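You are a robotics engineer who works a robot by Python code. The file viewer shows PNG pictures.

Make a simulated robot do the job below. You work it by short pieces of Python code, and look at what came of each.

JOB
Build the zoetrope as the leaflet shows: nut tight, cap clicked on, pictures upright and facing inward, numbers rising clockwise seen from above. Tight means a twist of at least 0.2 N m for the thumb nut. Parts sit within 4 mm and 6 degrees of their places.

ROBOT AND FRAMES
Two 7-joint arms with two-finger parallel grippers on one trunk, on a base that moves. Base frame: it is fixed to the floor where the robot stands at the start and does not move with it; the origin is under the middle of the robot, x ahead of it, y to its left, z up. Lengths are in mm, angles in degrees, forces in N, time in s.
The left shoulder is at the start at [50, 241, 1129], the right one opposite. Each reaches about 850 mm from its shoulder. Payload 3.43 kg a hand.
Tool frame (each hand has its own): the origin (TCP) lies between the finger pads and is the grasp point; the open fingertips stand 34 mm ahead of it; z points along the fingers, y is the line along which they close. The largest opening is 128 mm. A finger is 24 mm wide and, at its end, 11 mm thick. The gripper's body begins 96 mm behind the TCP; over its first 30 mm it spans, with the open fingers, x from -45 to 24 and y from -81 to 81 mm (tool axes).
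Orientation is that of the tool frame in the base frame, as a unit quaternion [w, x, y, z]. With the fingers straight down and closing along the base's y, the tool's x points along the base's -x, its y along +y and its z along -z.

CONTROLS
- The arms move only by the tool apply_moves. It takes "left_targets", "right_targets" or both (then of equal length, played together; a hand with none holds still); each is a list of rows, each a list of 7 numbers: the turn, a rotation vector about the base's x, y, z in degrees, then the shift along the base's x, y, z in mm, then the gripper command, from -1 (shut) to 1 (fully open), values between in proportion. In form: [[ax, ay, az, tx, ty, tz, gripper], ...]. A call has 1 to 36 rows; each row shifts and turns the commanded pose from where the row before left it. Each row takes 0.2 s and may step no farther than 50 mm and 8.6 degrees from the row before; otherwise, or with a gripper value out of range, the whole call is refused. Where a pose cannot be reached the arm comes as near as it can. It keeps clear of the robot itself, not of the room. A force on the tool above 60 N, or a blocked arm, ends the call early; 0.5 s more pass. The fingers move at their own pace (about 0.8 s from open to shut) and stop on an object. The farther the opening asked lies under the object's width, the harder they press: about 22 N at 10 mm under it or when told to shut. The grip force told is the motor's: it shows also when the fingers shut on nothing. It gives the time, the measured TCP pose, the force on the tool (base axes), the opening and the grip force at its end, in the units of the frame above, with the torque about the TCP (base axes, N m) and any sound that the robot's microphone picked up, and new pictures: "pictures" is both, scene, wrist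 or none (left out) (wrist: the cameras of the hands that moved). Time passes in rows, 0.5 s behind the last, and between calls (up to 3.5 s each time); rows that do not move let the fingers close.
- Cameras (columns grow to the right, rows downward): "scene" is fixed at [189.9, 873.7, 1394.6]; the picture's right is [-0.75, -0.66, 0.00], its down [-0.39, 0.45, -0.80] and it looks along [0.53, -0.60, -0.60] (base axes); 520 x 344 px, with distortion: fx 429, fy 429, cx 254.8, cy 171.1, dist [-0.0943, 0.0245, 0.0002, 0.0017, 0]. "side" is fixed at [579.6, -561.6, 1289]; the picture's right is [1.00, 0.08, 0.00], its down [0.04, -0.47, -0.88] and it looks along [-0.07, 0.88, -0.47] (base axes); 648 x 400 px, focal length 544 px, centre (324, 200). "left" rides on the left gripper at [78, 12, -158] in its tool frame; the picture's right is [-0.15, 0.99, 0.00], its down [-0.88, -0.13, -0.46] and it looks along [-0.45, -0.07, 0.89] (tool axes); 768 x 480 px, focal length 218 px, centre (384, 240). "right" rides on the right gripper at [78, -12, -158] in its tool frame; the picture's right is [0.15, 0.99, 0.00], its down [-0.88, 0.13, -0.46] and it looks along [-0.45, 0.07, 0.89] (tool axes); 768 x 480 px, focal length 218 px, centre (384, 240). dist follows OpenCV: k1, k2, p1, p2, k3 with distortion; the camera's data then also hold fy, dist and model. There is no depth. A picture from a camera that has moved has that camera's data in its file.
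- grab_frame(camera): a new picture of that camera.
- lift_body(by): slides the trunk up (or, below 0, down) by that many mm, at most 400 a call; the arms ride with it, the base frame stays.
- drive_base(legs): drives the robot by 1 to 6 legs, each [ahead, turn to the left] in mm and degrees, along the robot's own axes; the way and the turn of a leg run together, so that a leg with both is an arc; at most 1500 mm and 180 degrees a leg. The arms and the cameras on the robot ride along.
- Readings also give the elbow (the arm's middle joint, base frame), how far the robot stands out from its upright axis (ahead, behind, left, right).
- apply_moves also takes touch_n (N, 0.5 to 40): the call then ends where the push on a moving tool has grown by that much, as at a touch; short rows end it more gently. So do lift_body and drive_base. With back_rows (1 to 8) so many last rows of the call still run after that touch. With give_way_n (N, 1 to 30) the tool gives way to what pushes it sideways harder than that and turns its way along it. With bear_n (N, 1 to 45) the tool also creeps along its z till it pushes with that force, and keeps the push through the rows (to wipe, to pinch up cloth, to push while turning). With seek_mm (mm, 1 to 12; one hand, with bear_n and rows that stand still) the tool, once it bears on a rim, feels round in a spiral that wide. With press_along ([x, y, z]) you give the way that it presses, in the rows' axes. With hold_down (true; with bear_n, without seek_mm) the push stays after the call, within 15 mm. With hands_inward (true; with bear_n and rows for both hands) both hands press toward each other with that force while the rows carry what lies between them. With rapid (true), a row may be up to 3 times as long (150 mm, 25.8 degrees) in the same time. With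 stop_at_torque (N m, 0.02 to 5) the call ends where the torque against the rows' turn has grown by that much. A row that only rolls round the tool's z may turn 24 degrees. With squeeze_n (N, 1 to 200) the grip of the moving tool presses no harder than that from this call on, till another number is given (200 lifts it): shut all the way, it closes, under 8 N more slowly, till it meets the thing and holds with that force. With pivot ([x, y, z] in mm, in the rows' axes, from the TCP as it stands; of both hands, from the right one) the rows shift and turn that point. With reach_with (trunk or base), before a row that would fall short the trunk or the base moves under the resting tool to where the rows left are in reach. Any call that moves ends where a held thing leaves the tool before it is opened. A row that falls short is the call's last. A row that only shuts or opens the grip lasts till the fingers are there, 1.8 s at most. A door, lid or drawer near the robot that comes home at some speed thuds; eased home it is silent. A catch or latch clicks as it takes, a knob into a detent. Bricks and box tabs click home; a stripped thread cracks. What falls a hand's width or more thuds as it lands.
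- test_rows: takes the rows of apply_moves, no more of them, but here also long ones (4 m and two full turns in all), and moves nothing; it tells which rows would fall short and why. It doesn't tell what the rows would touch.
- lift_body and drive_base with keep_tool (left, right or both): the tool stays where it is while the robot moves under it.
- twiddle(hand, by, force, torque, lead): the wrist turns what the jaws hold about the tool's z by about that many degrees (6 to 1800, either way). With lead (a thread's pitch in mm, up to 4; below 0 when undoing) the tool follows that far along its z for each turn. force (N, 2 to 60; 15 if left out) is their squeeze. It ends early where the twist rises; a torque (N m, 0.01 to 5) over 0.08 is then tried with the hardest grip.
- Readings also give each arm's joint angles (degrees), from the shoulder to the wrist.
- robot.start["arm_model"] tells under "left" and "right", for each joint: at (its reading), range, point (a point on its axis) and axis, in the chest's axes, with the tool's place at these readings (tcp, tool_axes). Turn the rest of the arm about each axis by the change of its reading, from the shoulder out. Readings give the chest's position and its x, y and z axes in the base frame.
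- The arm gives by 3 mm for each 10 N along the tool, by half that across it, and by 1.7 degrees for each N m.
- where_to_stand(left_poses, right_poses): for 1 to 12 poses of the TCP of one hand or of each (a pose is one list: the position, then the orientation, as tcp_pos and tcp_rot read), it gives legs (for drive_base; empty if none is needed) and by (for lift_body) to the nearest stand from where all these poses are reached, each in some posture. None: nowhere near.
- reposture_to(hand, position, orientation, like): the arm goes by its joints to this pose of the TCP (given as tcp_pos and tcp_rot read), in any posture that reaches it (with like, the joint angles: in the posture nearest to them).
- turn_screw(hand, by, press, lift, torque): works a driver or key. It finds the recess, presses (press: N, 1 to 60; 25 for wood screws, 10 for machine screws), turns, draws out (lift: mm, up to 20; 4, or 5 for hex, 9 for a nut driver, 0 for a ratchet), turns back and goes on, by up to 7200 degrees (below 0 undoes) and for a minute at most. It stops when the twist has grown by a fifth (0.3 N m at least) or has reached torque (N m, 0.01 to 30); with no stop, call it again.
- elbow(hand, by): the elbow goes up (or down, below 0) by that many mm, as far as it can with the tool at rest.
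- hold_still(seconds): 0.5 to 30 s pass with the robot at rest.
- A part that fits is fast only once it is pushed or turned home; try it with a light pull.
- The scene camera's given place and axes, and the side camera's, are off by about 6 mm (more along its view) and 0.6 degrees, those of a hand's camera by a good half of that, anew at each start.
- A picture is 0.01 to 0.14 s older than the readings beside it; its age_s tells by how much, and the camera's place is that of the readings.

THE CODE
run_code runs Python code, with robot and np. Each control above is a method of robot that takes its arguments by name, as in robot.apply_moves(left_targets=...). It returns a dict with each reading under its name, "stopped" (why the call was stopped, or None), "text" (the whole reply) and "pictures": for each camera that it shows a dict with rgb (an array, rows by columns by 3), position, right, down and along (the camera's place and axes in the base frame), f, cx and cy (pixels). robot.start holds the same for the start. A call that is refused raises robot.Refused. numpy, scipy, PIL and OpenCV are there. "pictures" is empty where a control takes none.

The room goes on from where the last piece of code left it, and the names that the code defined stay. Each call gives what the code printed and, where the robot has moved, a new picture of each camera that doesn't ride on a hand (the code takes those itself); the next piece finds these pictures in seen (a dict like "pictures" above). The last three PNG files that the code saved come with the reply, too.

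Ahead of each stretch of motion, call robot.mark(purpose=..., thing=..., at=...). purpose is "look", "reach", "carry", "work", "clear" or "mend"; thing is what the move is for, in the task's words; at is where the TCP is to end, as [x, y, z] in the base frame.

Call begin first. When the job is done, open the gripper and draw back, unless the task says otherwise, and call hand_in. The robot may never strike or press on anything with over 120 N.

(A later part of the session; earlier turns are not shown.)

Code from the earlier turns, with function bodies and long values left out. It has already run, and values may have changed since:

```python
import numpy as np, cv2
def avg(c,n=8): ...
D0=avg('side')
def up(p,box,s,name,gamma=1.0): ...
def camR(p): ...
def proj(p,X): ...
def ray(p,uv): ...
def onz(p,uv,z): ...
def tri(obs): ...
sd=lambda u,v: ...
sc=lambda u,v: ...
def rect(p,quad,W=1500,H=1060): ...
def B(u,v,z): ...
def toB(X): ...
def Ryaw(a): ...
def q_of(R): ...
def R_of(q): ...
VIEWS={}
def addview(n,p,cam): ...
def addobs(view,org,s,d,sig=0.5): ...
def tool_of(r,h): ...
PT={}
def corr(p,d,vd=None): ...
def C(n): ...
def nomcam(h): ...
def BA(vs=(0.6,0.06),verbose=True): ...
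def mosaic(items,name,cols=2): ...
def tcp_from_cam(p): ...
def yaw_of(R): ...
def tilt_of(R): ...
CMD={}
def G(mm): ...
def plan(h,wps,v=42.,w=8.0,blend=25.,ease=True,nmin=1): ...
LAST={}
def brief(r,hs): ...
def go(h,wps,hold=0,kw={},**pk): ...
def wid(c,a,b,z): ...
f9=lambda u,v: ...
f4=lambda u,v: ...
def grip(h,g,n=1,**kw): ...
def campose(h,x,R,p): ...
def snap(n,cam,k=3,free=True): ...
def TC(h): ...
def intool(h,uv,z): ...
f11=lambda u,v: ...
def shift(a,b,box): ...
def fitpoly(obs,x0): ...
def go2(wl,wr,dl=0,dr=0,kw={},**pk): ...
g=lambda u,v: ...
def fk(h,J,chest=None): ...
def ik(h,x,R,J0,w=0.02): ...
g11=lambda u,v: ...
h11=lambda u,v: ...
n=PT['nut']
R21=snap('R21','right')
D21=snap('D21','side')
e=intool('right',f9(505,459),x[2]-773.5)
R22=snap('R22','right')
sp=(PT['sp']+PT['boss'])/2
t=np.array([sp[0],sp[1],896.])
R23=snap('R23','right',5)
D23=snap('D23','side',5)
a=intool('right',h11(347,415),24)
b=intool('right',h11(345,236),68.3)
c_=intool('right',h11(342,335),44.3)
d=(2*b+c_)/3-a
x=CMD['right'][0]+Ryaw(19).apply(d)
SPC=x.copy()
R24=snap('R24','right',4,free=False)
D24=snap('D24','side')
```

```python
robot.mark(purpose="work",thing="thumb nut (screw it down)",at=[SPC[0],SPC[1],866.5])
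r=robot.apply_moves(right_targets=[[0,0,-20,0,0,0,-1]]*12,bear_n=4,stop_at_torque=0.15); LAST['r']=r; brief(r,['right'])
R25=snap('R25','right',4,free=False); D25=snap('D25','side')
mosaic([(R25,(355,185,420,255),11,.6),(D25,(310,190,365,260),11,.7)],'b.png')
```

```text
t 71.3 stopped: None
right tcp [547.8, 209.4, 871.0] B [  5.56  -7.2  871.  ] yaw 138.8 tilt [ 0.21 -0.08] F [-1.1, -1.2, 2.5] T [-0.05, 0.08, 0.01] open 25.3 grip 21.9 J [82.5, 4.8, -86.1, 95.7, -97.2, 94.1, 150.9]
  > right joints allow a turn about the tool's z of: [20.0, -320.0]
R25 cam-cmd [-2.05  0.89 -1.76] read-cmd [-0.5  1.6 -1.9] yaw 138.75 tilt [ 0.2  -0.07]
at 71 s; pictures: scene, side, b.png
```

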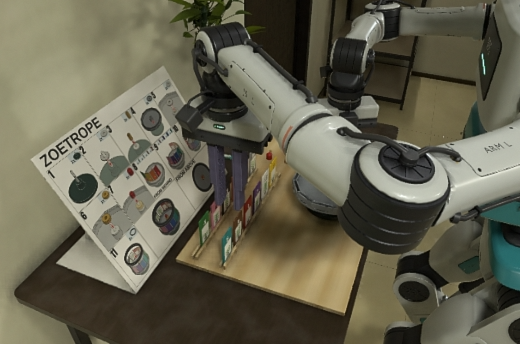

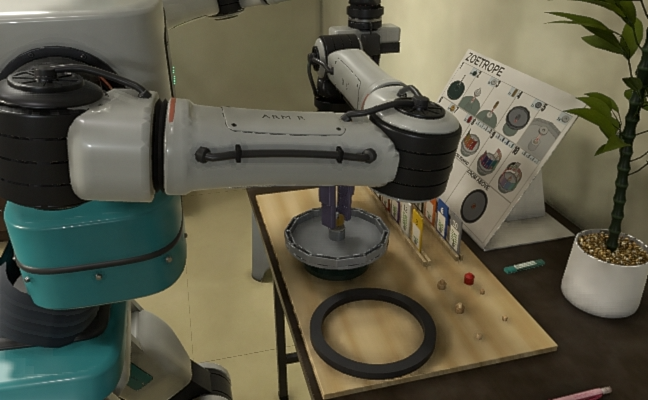

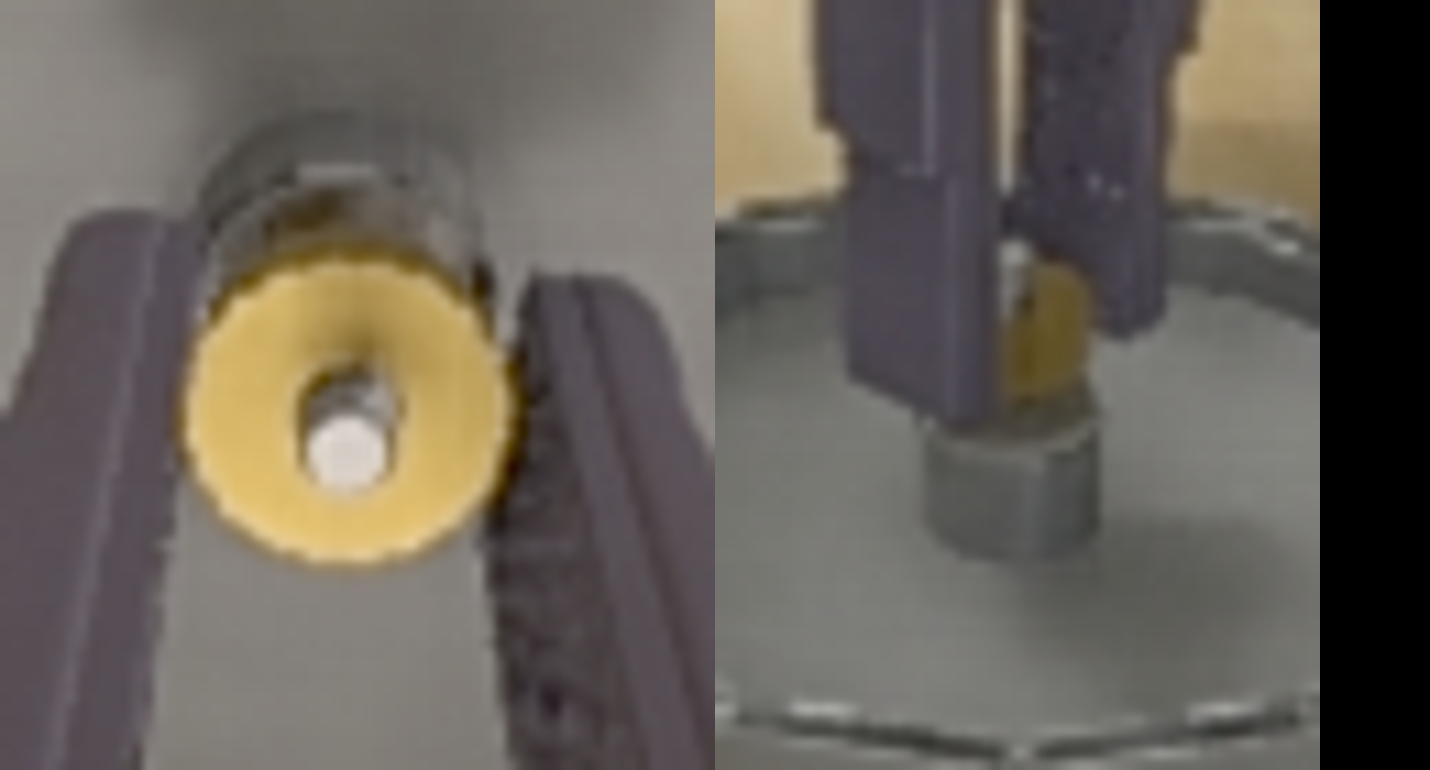

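```python
r=robot.twiddle(hand='right',by=1800,force=15,torque=0.3,lead=1.25); LAST['r']=r; brief(r,['right'])
R26=snap('R26','right',4,free=False); D26=snap('D26','side')
mosaic([(R26,(355,185,420,255),11,.6),(D26,(310,190,365,260),11,.7)],'b.png')
```

```text
t 137.7 stopped: None
right tcp [548.0, 208.4, 866.9] B [  5.42  -8.21 866.9 ] yaw 138.3 tilt [-0.66 -0.12] F [-0.4, -0.1, 0.5] T [-0.02, -0.04, -0.02] open 39.4 grip 0.1 J [83.8, 5.1, -88.1, 95.0, -95.4, 91.8, 150.8]
  > fingers rolled: 1080.0
  > strokes: 7
R26 cam-cmd [-0.83  1.8  -5.33] read-cmd [-0.3  0.6 -6. ] yaw 138.28 tilt [-0.64 -0.16]
at 138 s; pictures: scene, side, b.png
```

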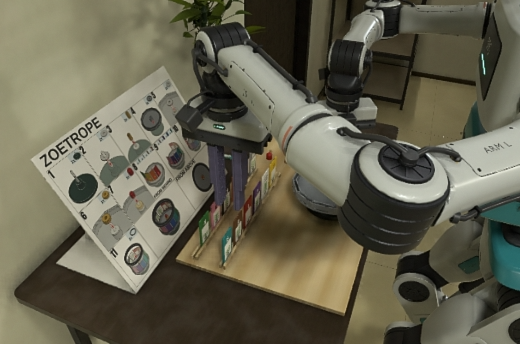

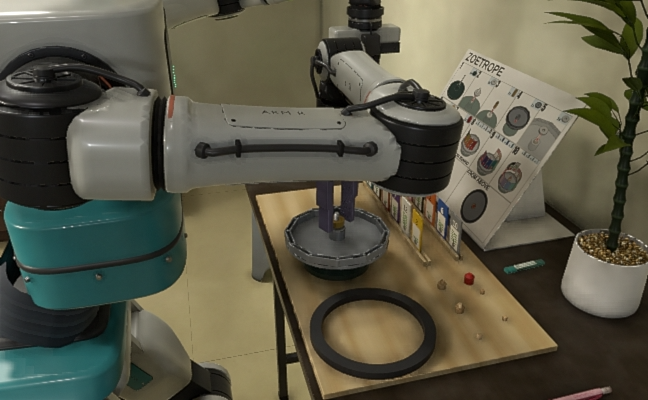

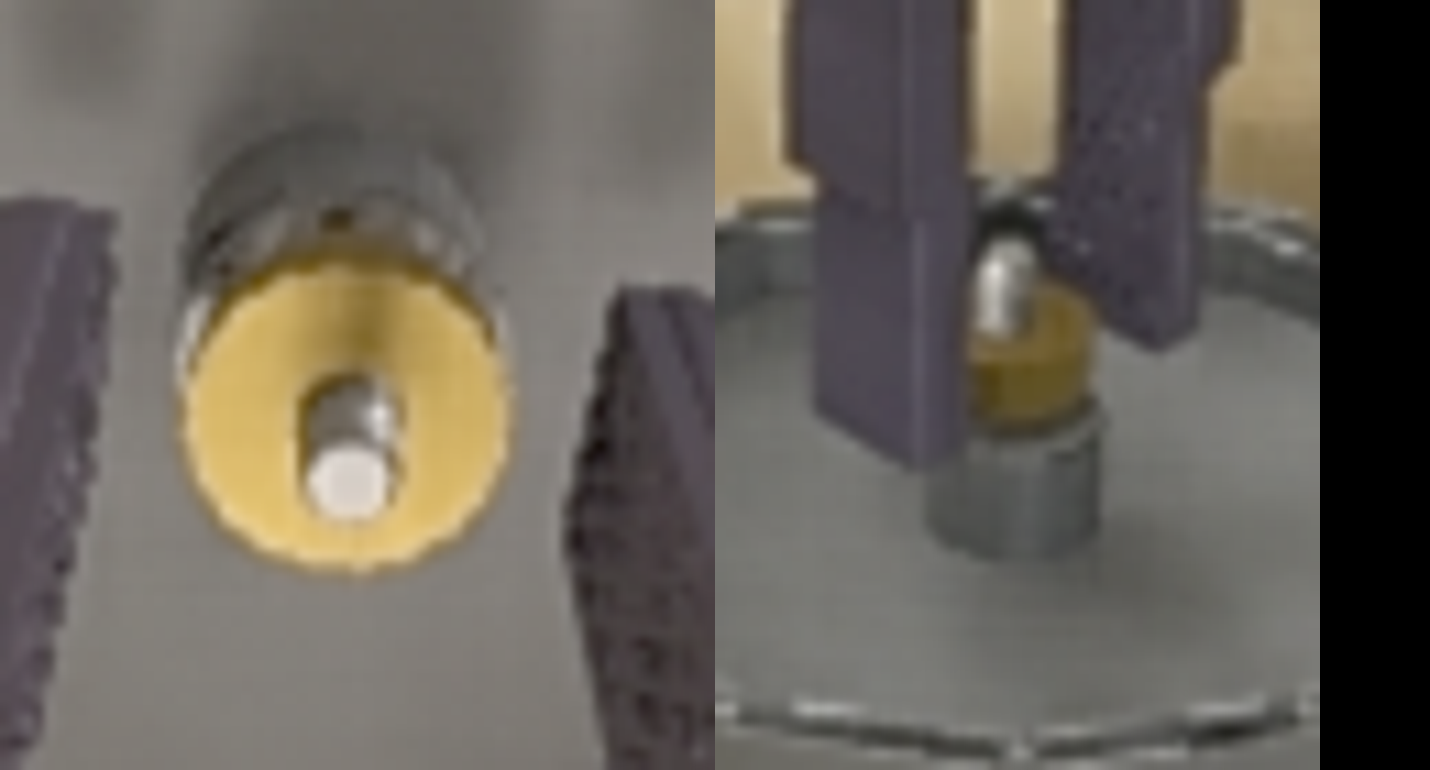

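```python
R=R26['R']; fix=np.degrees((Ryaw(yaw_of(R)+8)*R.inv()).as_rotvec()); print(fix)
g=G(36)
rows=[[*map(float,fix),0,0,0,g]]+[[0,0,23.5,0,0,0,g]]*12
r=robot.apply_moves(right_targets=rows); brief(r,['right'])
r=grip('right',-1,squeeze_n=200)
r=robot.apply_moves(right_targets=[[0,0,0,0,0,0,-1]]*2+[[0,0,-8.5,0,0,0,-1]]*34,bear_n=14,stop_at_torque=0.3); LAST['r']=r; brief(r,['right'])
R27=snap('R27','right',4,free=False); D27=snap('D27','side')
mosaic([(R27,(355,185,420,255),11,.6),(D27,(310,190,365,260),11,.7)],'b.png')
```

```text
[ 0.21 -0.63  8.  ]
t 140.7 stopped: None
right tcp [546.6, 208.4, 868.0] B [  4.1   -7.76 868.  ] yaw 68.4 tilt [0. 0.] F [0.0, -0.2, -0.4] T [-0.04, -0.02, 0.0] open 36.1 grip 0.1 J [88.6, 4.8, -93.0, 95.6, -91.8, 87.1, -138.2]
  > right joints allow a turn about the tool's z of: [310.0, -30.0]
t 141.5 stopped: None
right tcp [547.1, 208.3, 868.0] B [  4.54  -8.01 868.  ] yaw 68.2 tilt [0.25 0.03] F [0.8, 0.2, -0.2] T [-0.02, -0.07, 0.0] open 23.3 grip 22.0 J [88.6, 4.9, -92.9, 95.6, -91.9, 87.2, -138.1]
  > right joints allow a turn about the tool's z of: [310.0, -30.0]
t 146.1 stopped: stopped in row 19 (right hand): the torque grew by the amount asked; the commanded pose is now the measured one
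right tcp [547.6, 208.3, 864.8] B [  5.01  -8.18 864.8 ] yaw -69.5 tilt [-0.16 -0.03] F [-0.2, -0.5, -0.2] T [-0.05, -0.07, -0.11] open 23.3 grip 22.1 J [86.4, 5.0, -91.0, 95.3, -93.5, 89.0, -0.8]
  > right joints allow a turn about the tool's z of: [180.0, -170.0]
  > stopped in row 19 (right hand): the torque grew by the amount asked; the commanded pose is now the measured one
R27 cam-cmd [-0.02  2.18 -7.45] read-cmd [-0.7  0.5 -8.1] yaw -69.49 tilt [-0.16  0.  ]
at 146 s; pictures: scene, side, b.png
```

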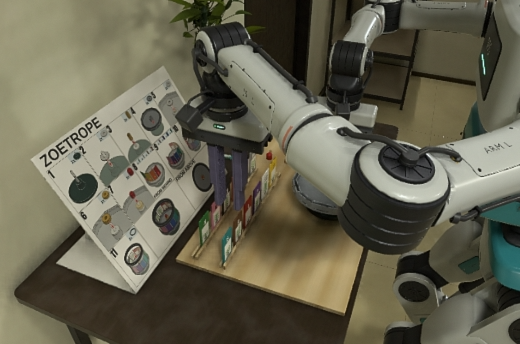

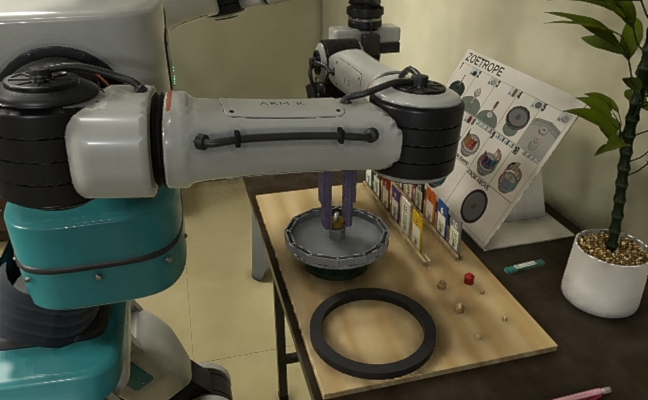

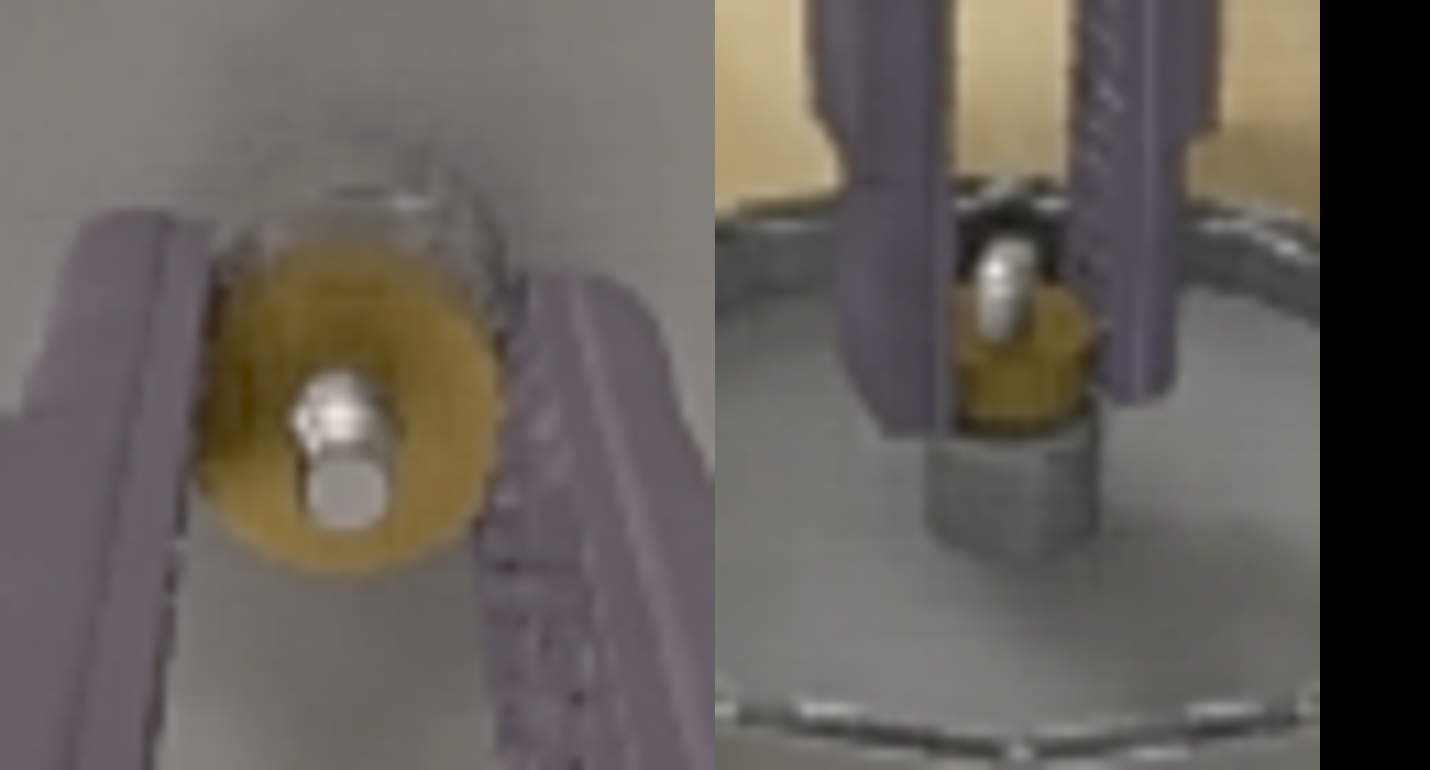

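```python
r=robot.apply_moves(right_targets=[[0,0,0,0,0,0,-1]]*3+[[0,0,-1.0,0,0,0,-1]]*30,bear_n=14,stop_at_torque=0.42); LAST['r']=r; brief(r,['right'])
D28=snap('D28','side'); print(shift(D27,D28,(300,265,372,285)))
```

```text
t 156.6 stopped: None
right tcp [546.8, 209.8, 863.8] B [  4.74  -6.5  863.8 ] yaw -98.4 tilt [0.02 0.32] F [-2.4, -1.0, 13.7] T [-0.07, -0.12, 0.3] open 24.2 grip 22.2 J [85.4, 5.2, -90.6, 95.4, -94.6, 89.1, 28.1]
  > right joints allow a turn about the tool's z of: [150.0, -200.0]
(0.994, array([-0.05, -0.03], dtype=float32))
at 157 s; pictures: scene, side
```

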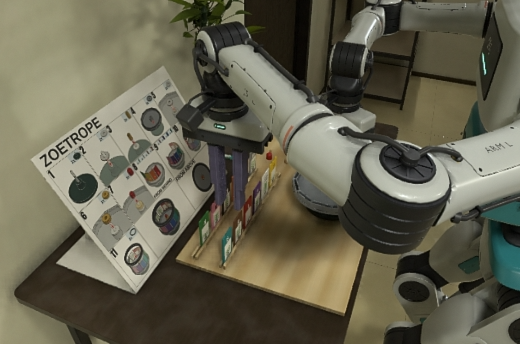

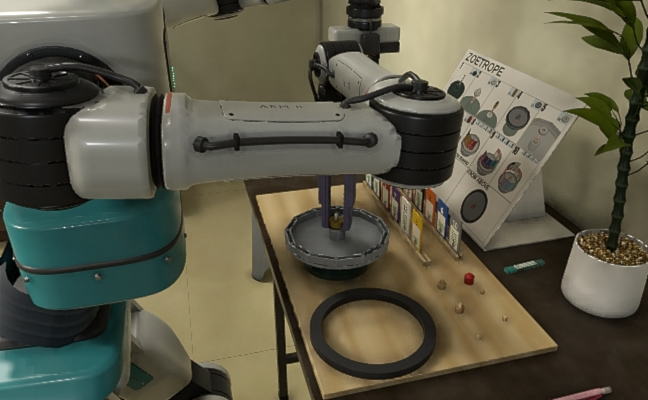

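```python
R28=snap('R28','right',4,free=False)
mosaic([(D27,(280,195,396,285),7,.7),(D28,(280,195,396,285),7,.7),(D0,(280,195,396,285),7,.7),(R28,(345,190,435,260),9,.6)],'b.png')
mosaic([(D27,(318,205,358,245),20,.7),(D28,(318,205,358,245),20,.7)],'a.png')
```

```text
R28 cam-cmd [-0.35  1.8  -9.32] read-cmd [-1.5  2.  -9.1] yaw -98.44 tilt [-0.06  0.32]
at 157 s; pictures: b.png, a.png
```

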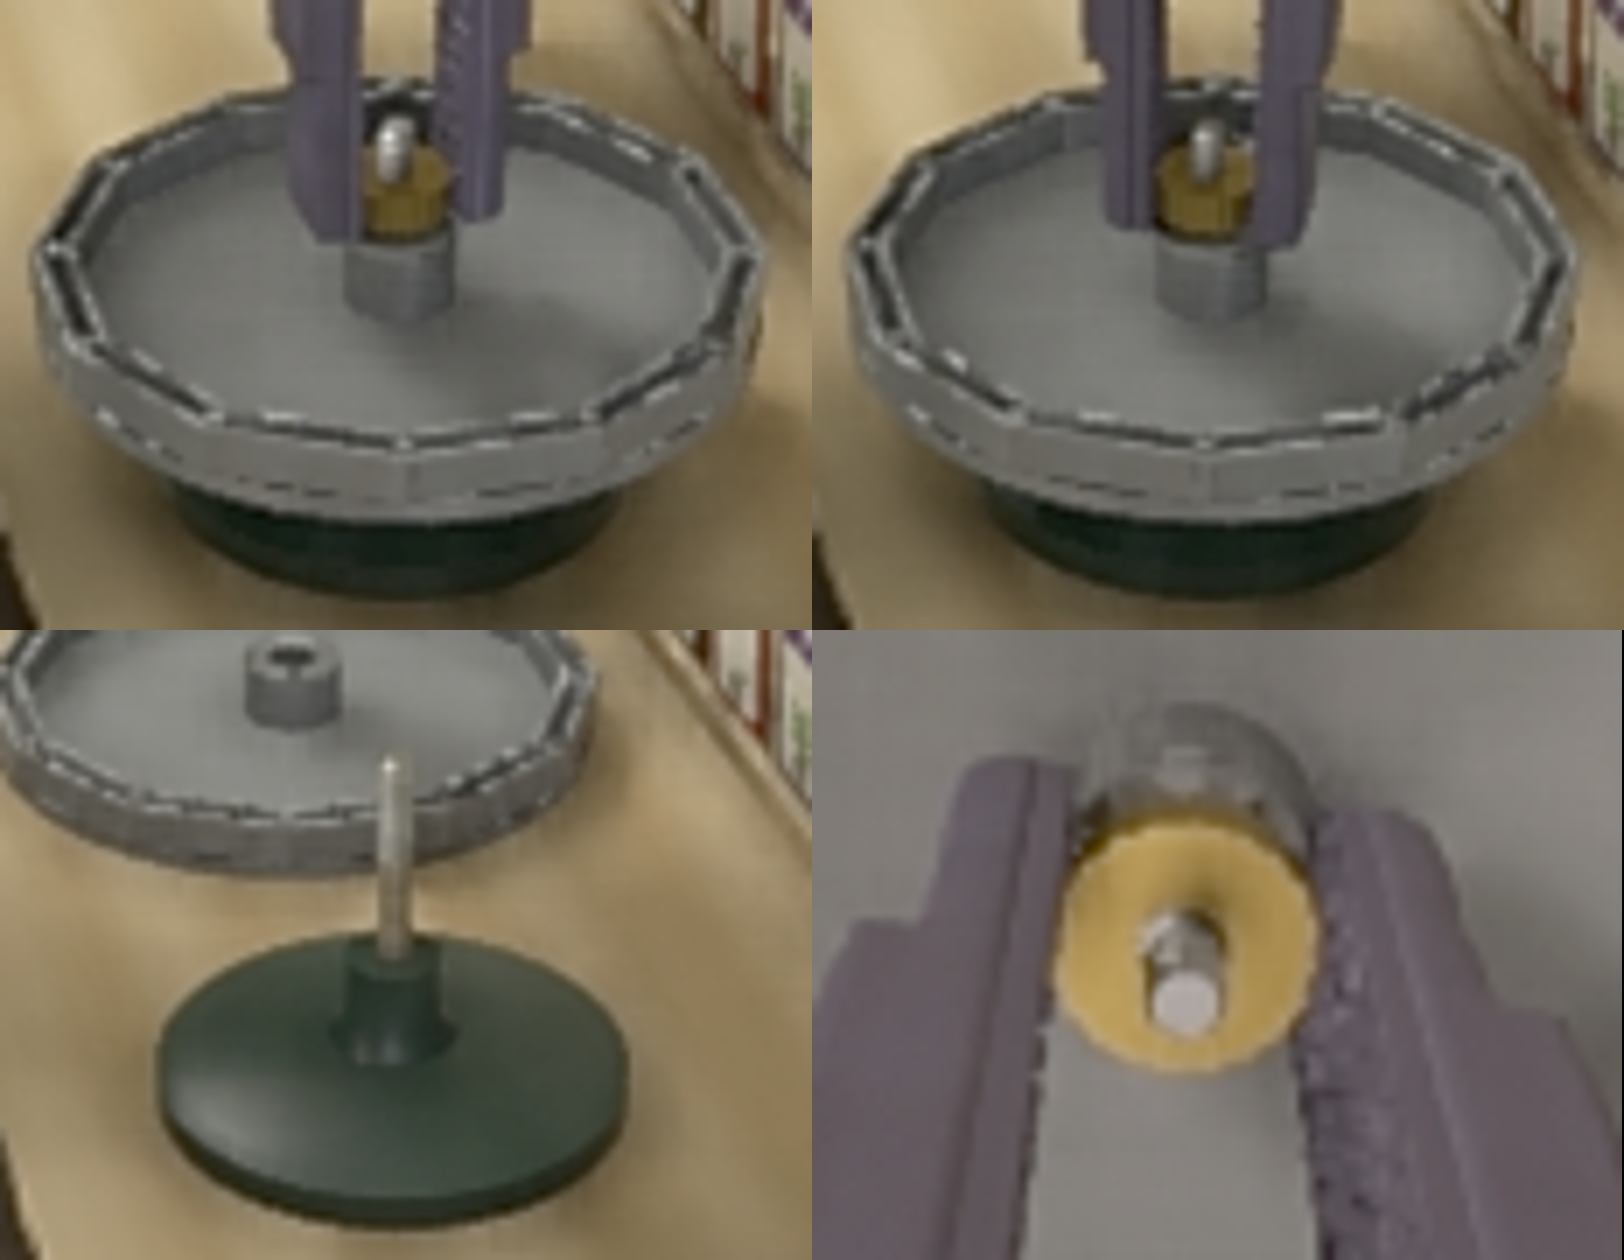

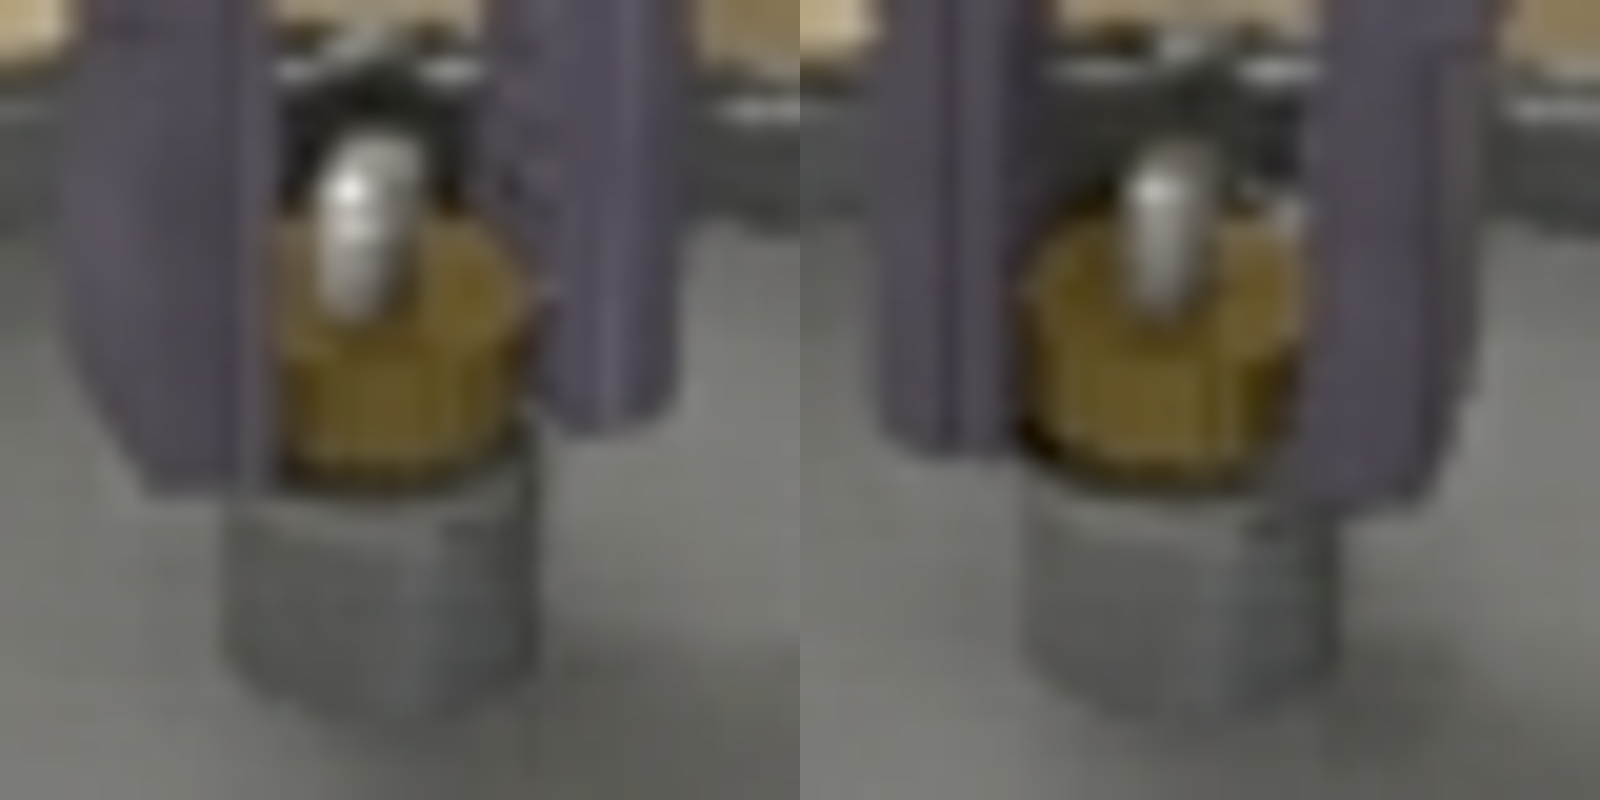

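```python
r=robot.apply_moves(right_targets=[[0,0,0,0,0,4,-1],[0,0,0,0,0,0,G(32)],[0,0,0,0.8,-0.6,3.5,G(32)]]); brief(r,['right'])
r=grip('right',-1)
r=robot.apply_moves(right_targets=[[0,0,0,0,0,0,-1]]*2+[[0,0,-1.0,0,0,0,-1]]*8+[[0,0,-0.3,0,0,0,-1]]*2,bear_n=10); LAST['r']=r; brief(r,['right'])
D29=snap('D29','side')
mosaic([(D28,(280,195,396,285),7,.7),(D29,(280,195,396,285),7,.7)],'b.png')
```

```text
t 157.7 stopped: None
right tcp [548.9, 208.4, 864.0] B [  6.27  -8.51 864.  ] yaw -99.2 tilt [-0.05  0.41] F [-0.6, 0.6, 0.0] T [-0.01, -0.01, 0.01] open 31.8 grip 0.1 J [85.5, 5.6, -90.5, 95.8, -94.6, 89.2, 28.9]
  > right joints allow a turn about the tool's z of: [150.0, -200.0]
t 158.5 stopped: None
right tcp [549.3, 208.0, 863.7] B [  6.52  -9.01 863.7 ] yaw -98.9 tilt [-0.32  0.03] F [-3.4, -0.8, -0.1] T [0.02, 0.11, 0.08] open 23.8 grip 21.7 J [85.5, 5.3, -90.5, 95.5, -94.3, 89.4, 28.5]
  > right joints allow a turn about the tool's z of: [150.0, -200.0]
t 161.2 stopped: None
right tcp [546.8, 208.9, 862.9] B [  4.45  -7.35 862.9 ] yaw -107.1 tilt [-0.07  0.09] F [-3.1, -2.3, 7.9] T [-0.08, 0.02, 0.25] open 23.9 grip 21.4 J [85.3, 5.2, -90.4, 95.5, -94.7, 89.5, 36.7]
  > right joints allow a turn about the tool's z of: [140.0, -210.0]
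at 161 s; pictures: scene, side, b.png
```

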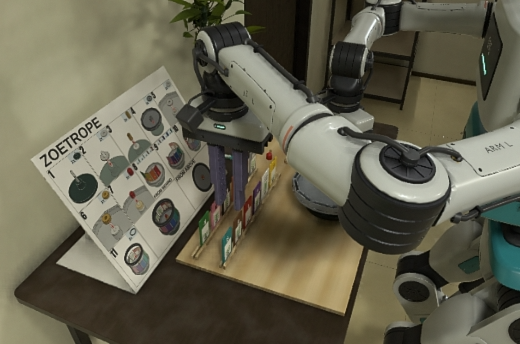

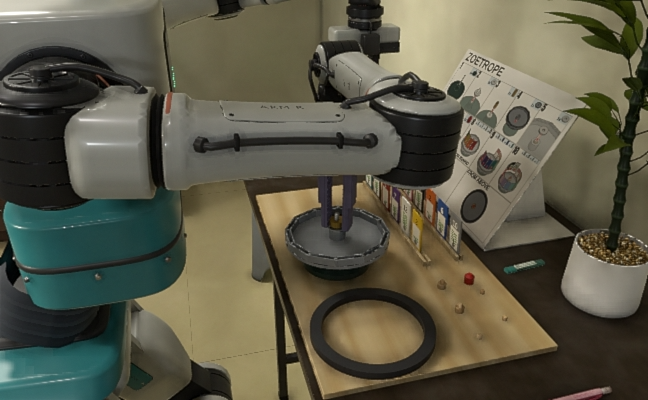

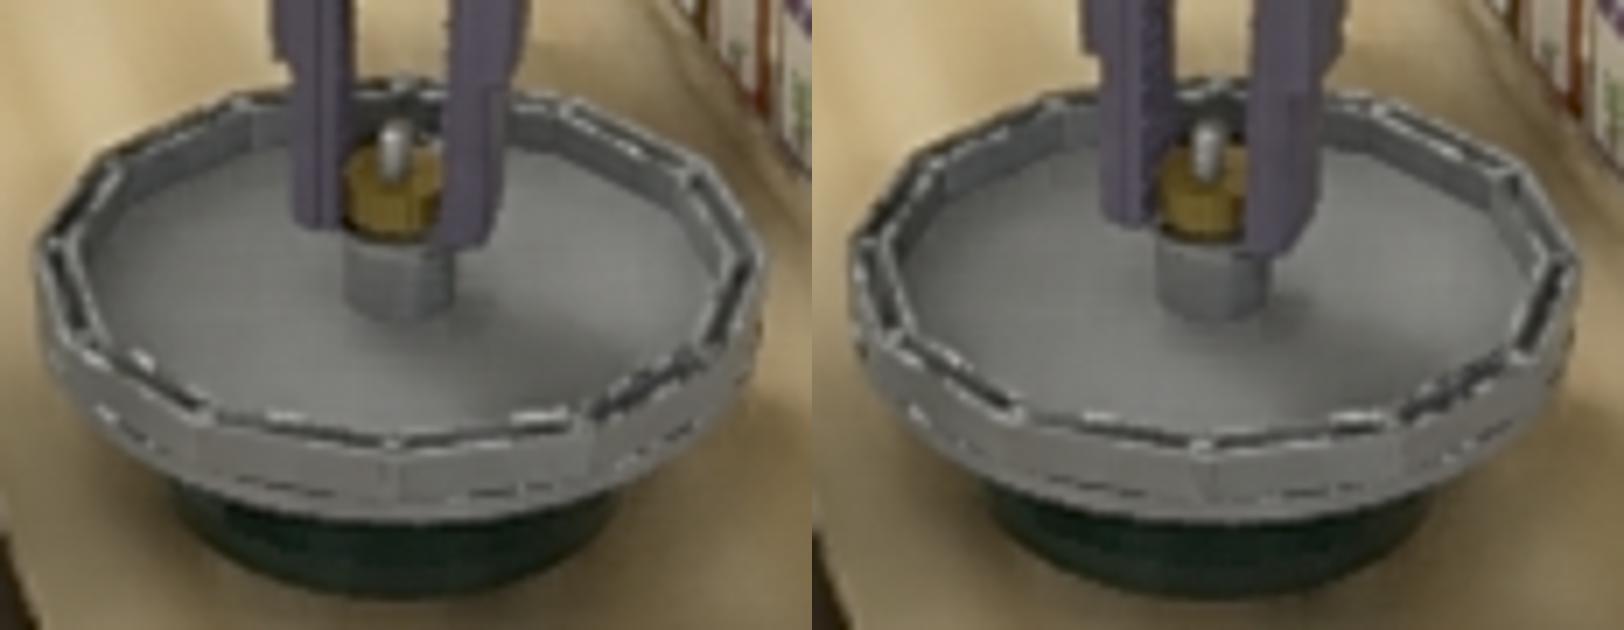

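```python
r=robot.apply_moves(right_targets=[[0,0,0,0,0,3,-1],[0,0,0,0,0,0,G(32)],[0,0,0,0,0,4,G(32)]]); brief(r,['right'])
x=np.array(r['right_tcp_pos']); d=np.array([547.6,208.6,868.5])-x; d[:2]*=0.7; print(d)
r=robot.apply_moves(right_targets=[[0,0,0,*map(float,d),G(32)],[0,0,0,0,0,0,-1]]); brief(r,['right'])
R30=snap('R30','right',3,free=False)
r=robot.apply_moves(right_targets=[[0,0,0,0,0,0,-1]]*2+[[0,0,-2.0,0,0,0,-1]]*7,bear_n=14); LAST['r']=r; brief(r,['right'])
R31=snap('R31','right',3,free=False); D31=snap('D31','side')
mosaic([(D29,(318,205,358,245),18,.7),(D31,(318,205,358,245),18,.7),(R30,(366,200,406,240),18,.7),(R31,(366,200,406,240),18,.7)],'b.png')
```

```text
t 162.6 stopped: None
right tcp [547.3, 208.2, 865.7] B [  4.69  -8.17 865.7 ] yaw -107.8 tilt [-0.04  0.25] F [0.0, 0.8, -0.5] T [-0.02, 0.03, -0.04] open 32.3 grip 0.0 J [85.6, 5.3, -90.1, 95.6, -94.5, 89.7, 37.5]
  > right joints allow a turn about the tool's z of: [140.0, -210.0]
[0.21 0.28 2.8 ]
t 163.5 stopped: None
right tcp [548.4, 209.2, 868.4] B [  6.06  -7.59 868.4 ] yaw -107.7 tilt [-0.04  0.25] F [-0.9, 1.6, 0.3] T [0.01, -0.01, 0.04] open 24.1 grip 22.6 J [85.7, 5.3, -89.9, 95.7, -94.3, 89.9, 37.5]
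  > right joints allow a turn about the tool's z of: [140.0, -210.0]
R30 cam-cmd [-0.53  1.03 -3.99] read-cmd [ -1.5   1.1 -10. ] yaw -107.43 tilt [-0.09  0.12]
t 165.7 stopped: None
right tcp [548.5, 208.5, 862.5] B [  5.93  -8.28 862.5 ] yaw -121.1 tilt [-0.07  0.36] F [-2.6, 0.1, 13.8] T [-0.07, 0.0, 0.29] open 25.3 grip 22.4 J [84.9, 5.3, -90.0, 95.5, -95.1, 89.6, 50.7]
  > right joints allow a turn about the tool's z of: [120.0, -220.0]
R31 cam-cmd [ 0.52  0.94 -9.8 ] read-cmd [  0.2   0.7 -10.4] yaw -121.12 tilt [-0.07  0.35]
at 166 s; pictures: scene, side, b.png
```

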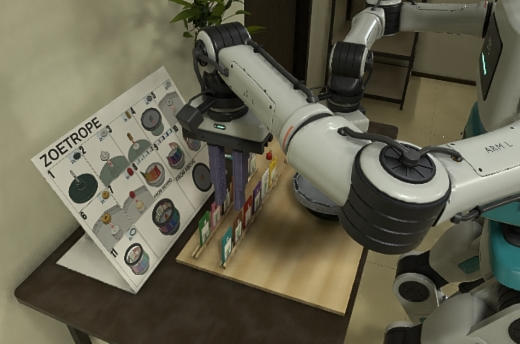

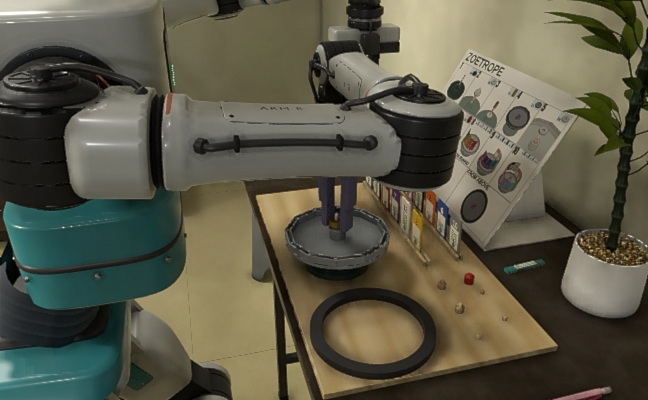

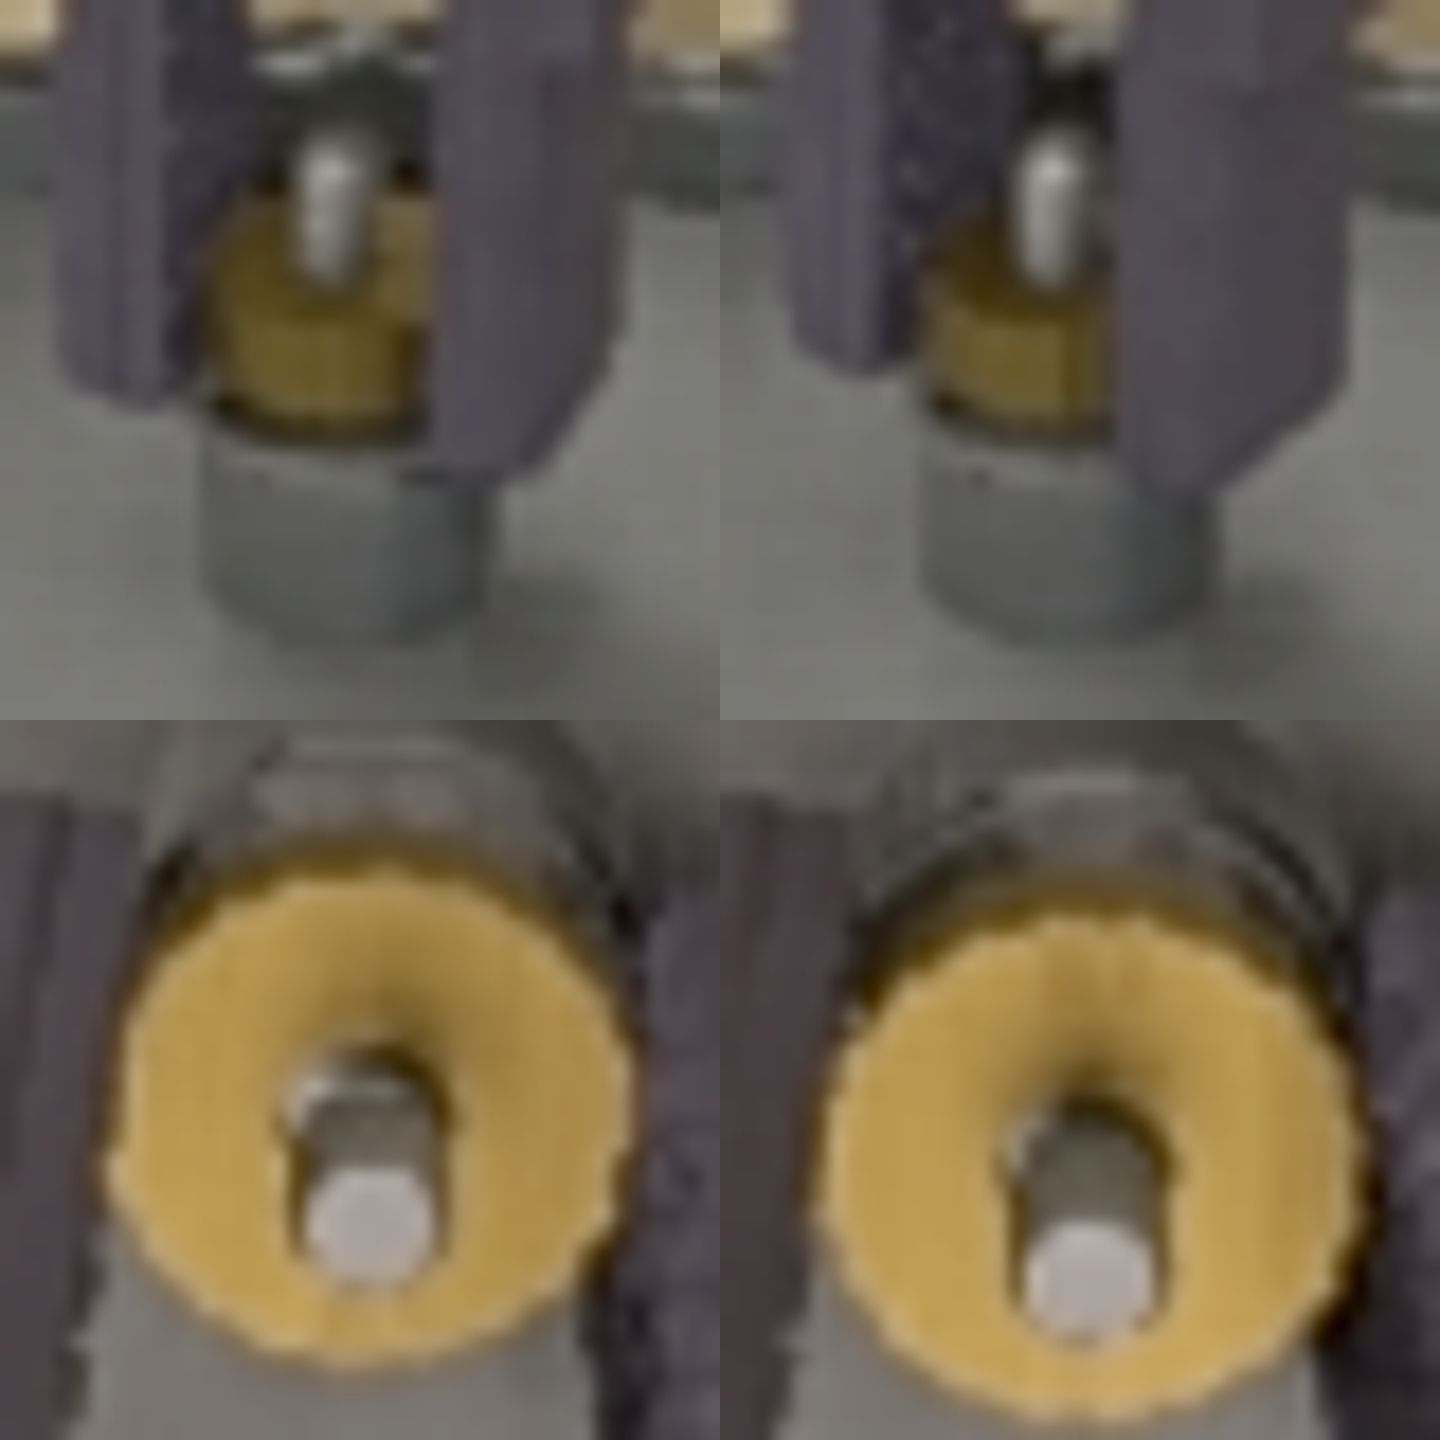

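```python
r=robot.apply_moves(right_targets=[[0,0,0,0,0,7,-1],[0,0,0,0,0,0,G(32)],[0,0,0,0,0,5,G(32)]]); brief(r,['right'])
x=np.array(r['right_tcp_pos']); d=np.array([547.8,208.8,866.5])-x; d[:2]*=0.6; print(d)
r=robot.apply_moves(right_targets=[[0,0,0,*map(float,d),G(32)],[0,0,0,0,0,0,-1]]); brief(r,['right']); LAST['r']=r
R30=snap('R30','right',6,free=False)
r=robot.apply_moves(right_targets=[[0,0,-1.5,0,0,0,-1]]*7); LAST['r']=r; brief(r,['right'])
R31=snap('R31','right',6,free=False); D32=snap('D32','side')
mosaic([(D31,(318,205,358,245),18,.7),(D32,(318,205,358,245),18,.7),(R30,(366,200,406,240),18,.7),(R31,(366,200,406,240),18,.7)],'b.png')
```

```text
t 166.9 stopped: None
right tcp [549.1, 205.6, 867.0] B [  5.55 -11.22 867.  ] yaw -121.8 tilt [-0.11  0.2 ] F [-0.3, 0.0, -0.2] T [0.02, -0.04, 0.03] open 32.0 grip 0.0 J [85.3, 5.6, -89.6, 96.1, -94.7, 90.1, 51.7]
  > right joints allow a turn about the tool's z of: [120.0, -220.0]
[-0.78  1.92 -0.5 ]
t 167.6 stopped: None
right tcp [548.5, 209.6, 867.0] B [  6.29  -7.24 867.  ] yaw -122.0 tilt [-0.11  0.2 ] F [1.6, -2.9, 3.1] T [-0.03, -0.05, 0.02] open 25.0 grip 22.0 J [85.3, 5.1, -89.7, 95.5, -94.7, 90.2, 51.6]
  > right joints allow a turn about the tool's z of: [120.0, -220.0]
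R30 cam-cmd [ 0.38  2.66 -5.39] read-cmd [ 0.2  1.8 -5.9] yaw -122.03 tilt [-0.04  0.21]
t 169.3 stopped: None
right tcp [548.8, 210.1, 867.0] B [  6.73  -6.87 867.  ] yaw -132.4 tilt [0.1  0.05] F [2.2, -1.6, -1.5] T [-0.02, -0.06, 0.1] open 24.9 grip 21.4 J [85.2, 4.9, -89.5, 95.3, -94.9, 90.6, 61.8]
  > right joints allow a turn about the tool's z of: [110.0, -230.0]
R31 cam-cmd [ 1.28  2.32 -4.47] read-cmd [ 0.5  2.3 -5.9] yaw -132.27 tilt [0.14 0.04]
at 169 s; pictures: scene, side, b.png
```

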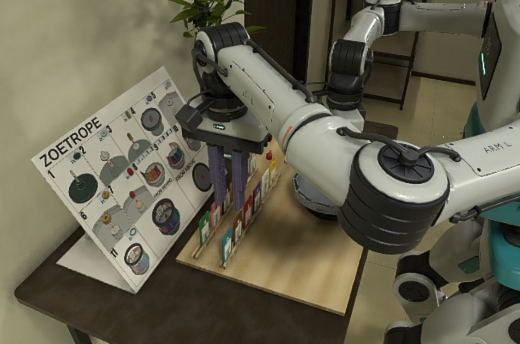

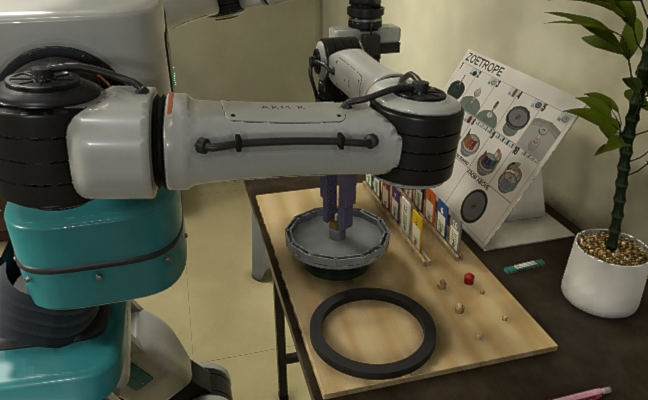

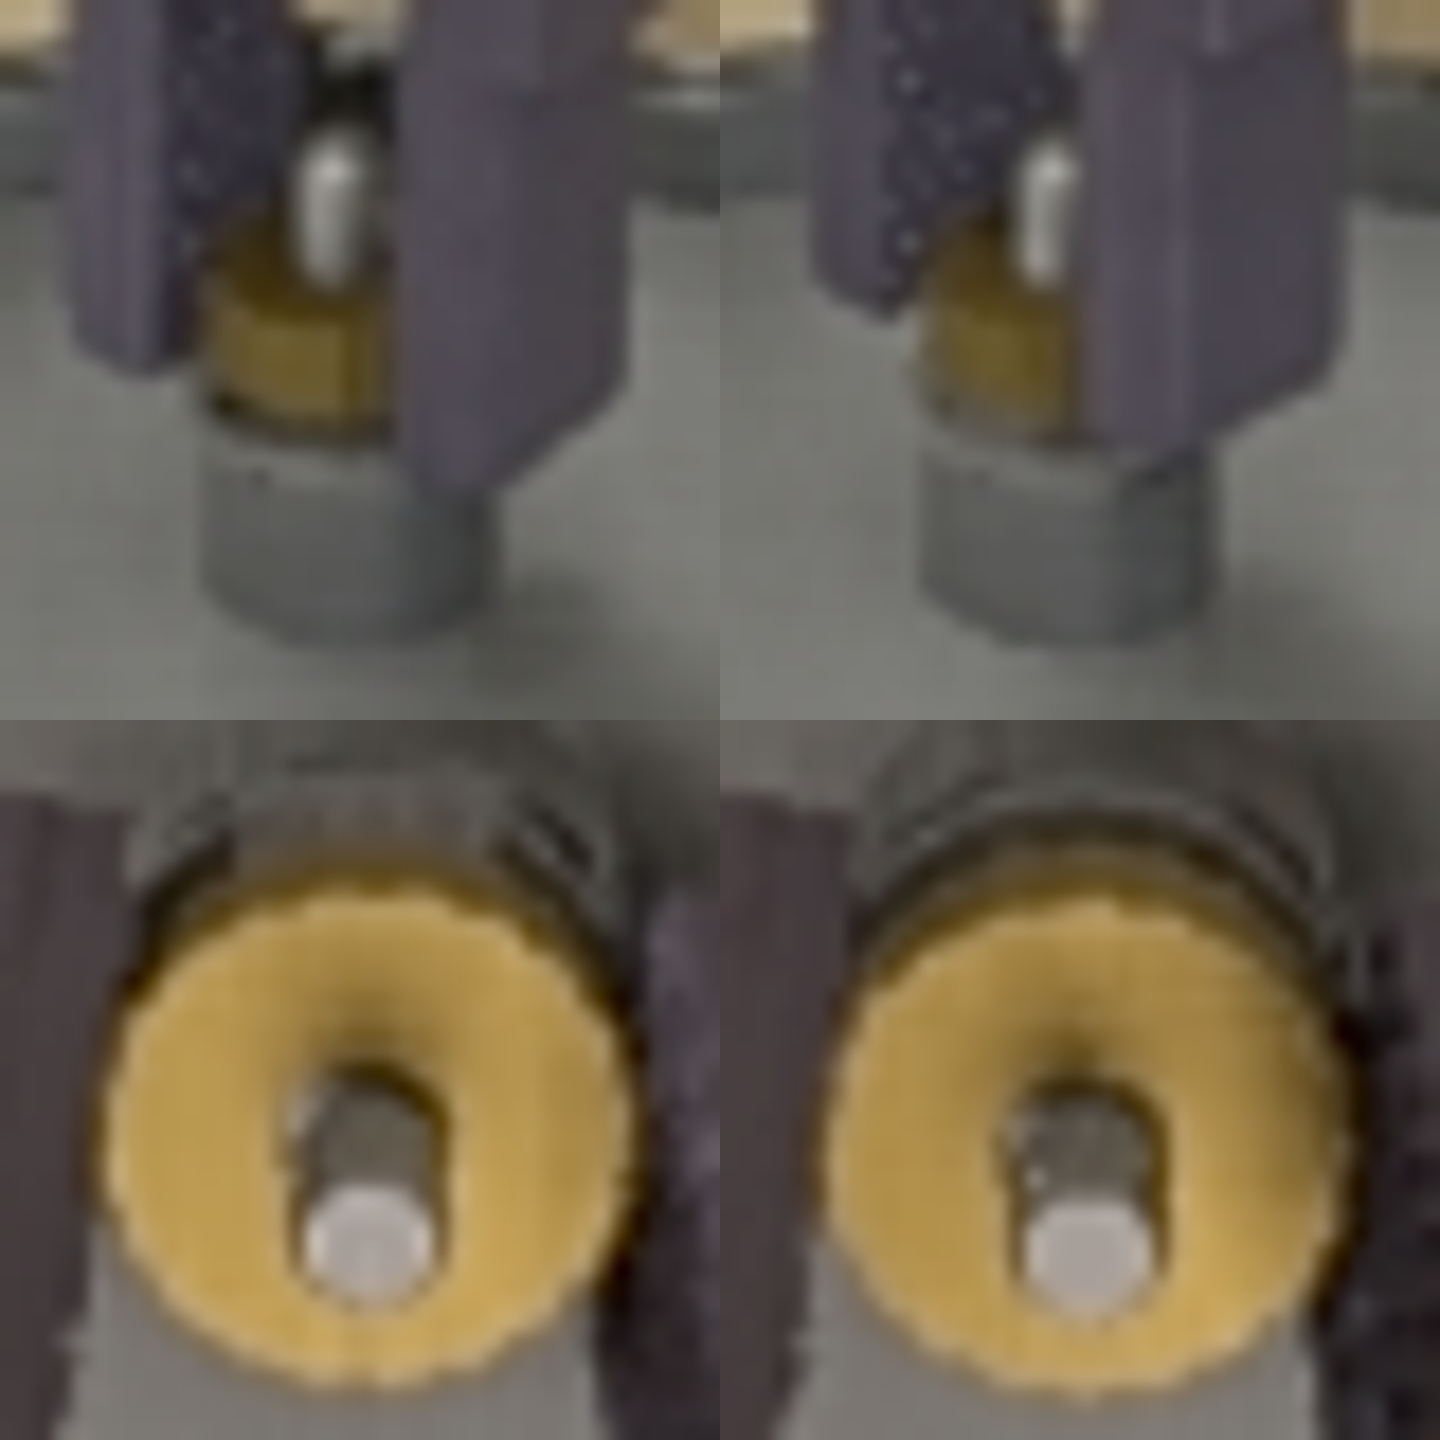

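```python
from scipy.ndimage import map_coordinates
def topview(p,cam,center,z,rad,res,Rz=None):
    n=int(2*rad/res); g=(np.arange(n)+.5)*res-rad; X,Y=np.meshgrid(g,-g)
    Pn=np.c_[center[0]+X.ravel(),center[1]+Y.ravel(),np.full(n*n,z)]; uv=proj(cam,Pn)-.5
    return cv2.remap(p['rgb'],uv[:,0].reshape(n,n).astype(np.float32),uv[:,1].reshape(n,n).astype(np.float32),cv2.INTER_CUBIC)
def polar(p,cam,center,z,rs,na=720):
    a=np.radians(np.arange(na)*360/na); RR,AA=np.meshgrid(rs,a,indexing='ij')
    uv=proj(cam,np.c_[center[0]+(RR*np.cos(AA)).ravel(),center[1]+(RR*np.sin(AA)).ravel(),np.full(RR.size,z)])-.5
    return np.stack([map_coordinates(p['rgb'][...,k].astype(float),[uv[:,1],uv[:,0]],order=3).reshape(RR.shape) for k in range(3)],-1)
ims=[]
for n in('D21','D25','D26','D27','D28','D29','D31','D32'):
    ims.append(topview(VIEWS[n],C(n),(548,208.8),820.5,95,0.5))
mosaic([(a,(0,0,380,380),1,.7) for a in ims],'a.png',4)
for nm,p,uv in(('R30',R30,(366+368/18,200+(1142-720)/18)),('R31',R31,(366+(1088-720)/18,200+(1150-720)/18))):
    cen=intool('right',uv,24.3); pl=polar(p,TC('right'),cen,24.3,np.arange(12,14,.25)); s=(pl[...,0]-pl[...,2]).mean(0); s-=s.mean()
    F=np.fft.rfft(s); k=10+np.argmax(np.abs(F[10:40])); print(nm,cen,k,np.abs(F[10:40]).round(0),np.degrees(np.angle(F[k]))/k)
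```

```text
R30 [-0.02 -0.34 24.3 ] 20 [364. 160. 159. 173. 346. 135.  34. 178.  41.  49. 510.  86.  64.  41.  98.  60.  17.  41.   6.  11.  46.  23.  44.  23.  52.  10.  24.  37.  44.  26.] -2.265940873082652
R31 [-0.43 -0.27 24.3 ] 10 [470. 105.  34. 267. 103.  81.  78. 105.  67.  96. 425. 140.  47.  60.  12.  43.  36.  23.  33.  24.  13.  11.  30.  15.  42.  23.  47.  12.  15.  27.] -1.7513145694877519
at 169 s; pictures: a.png
```

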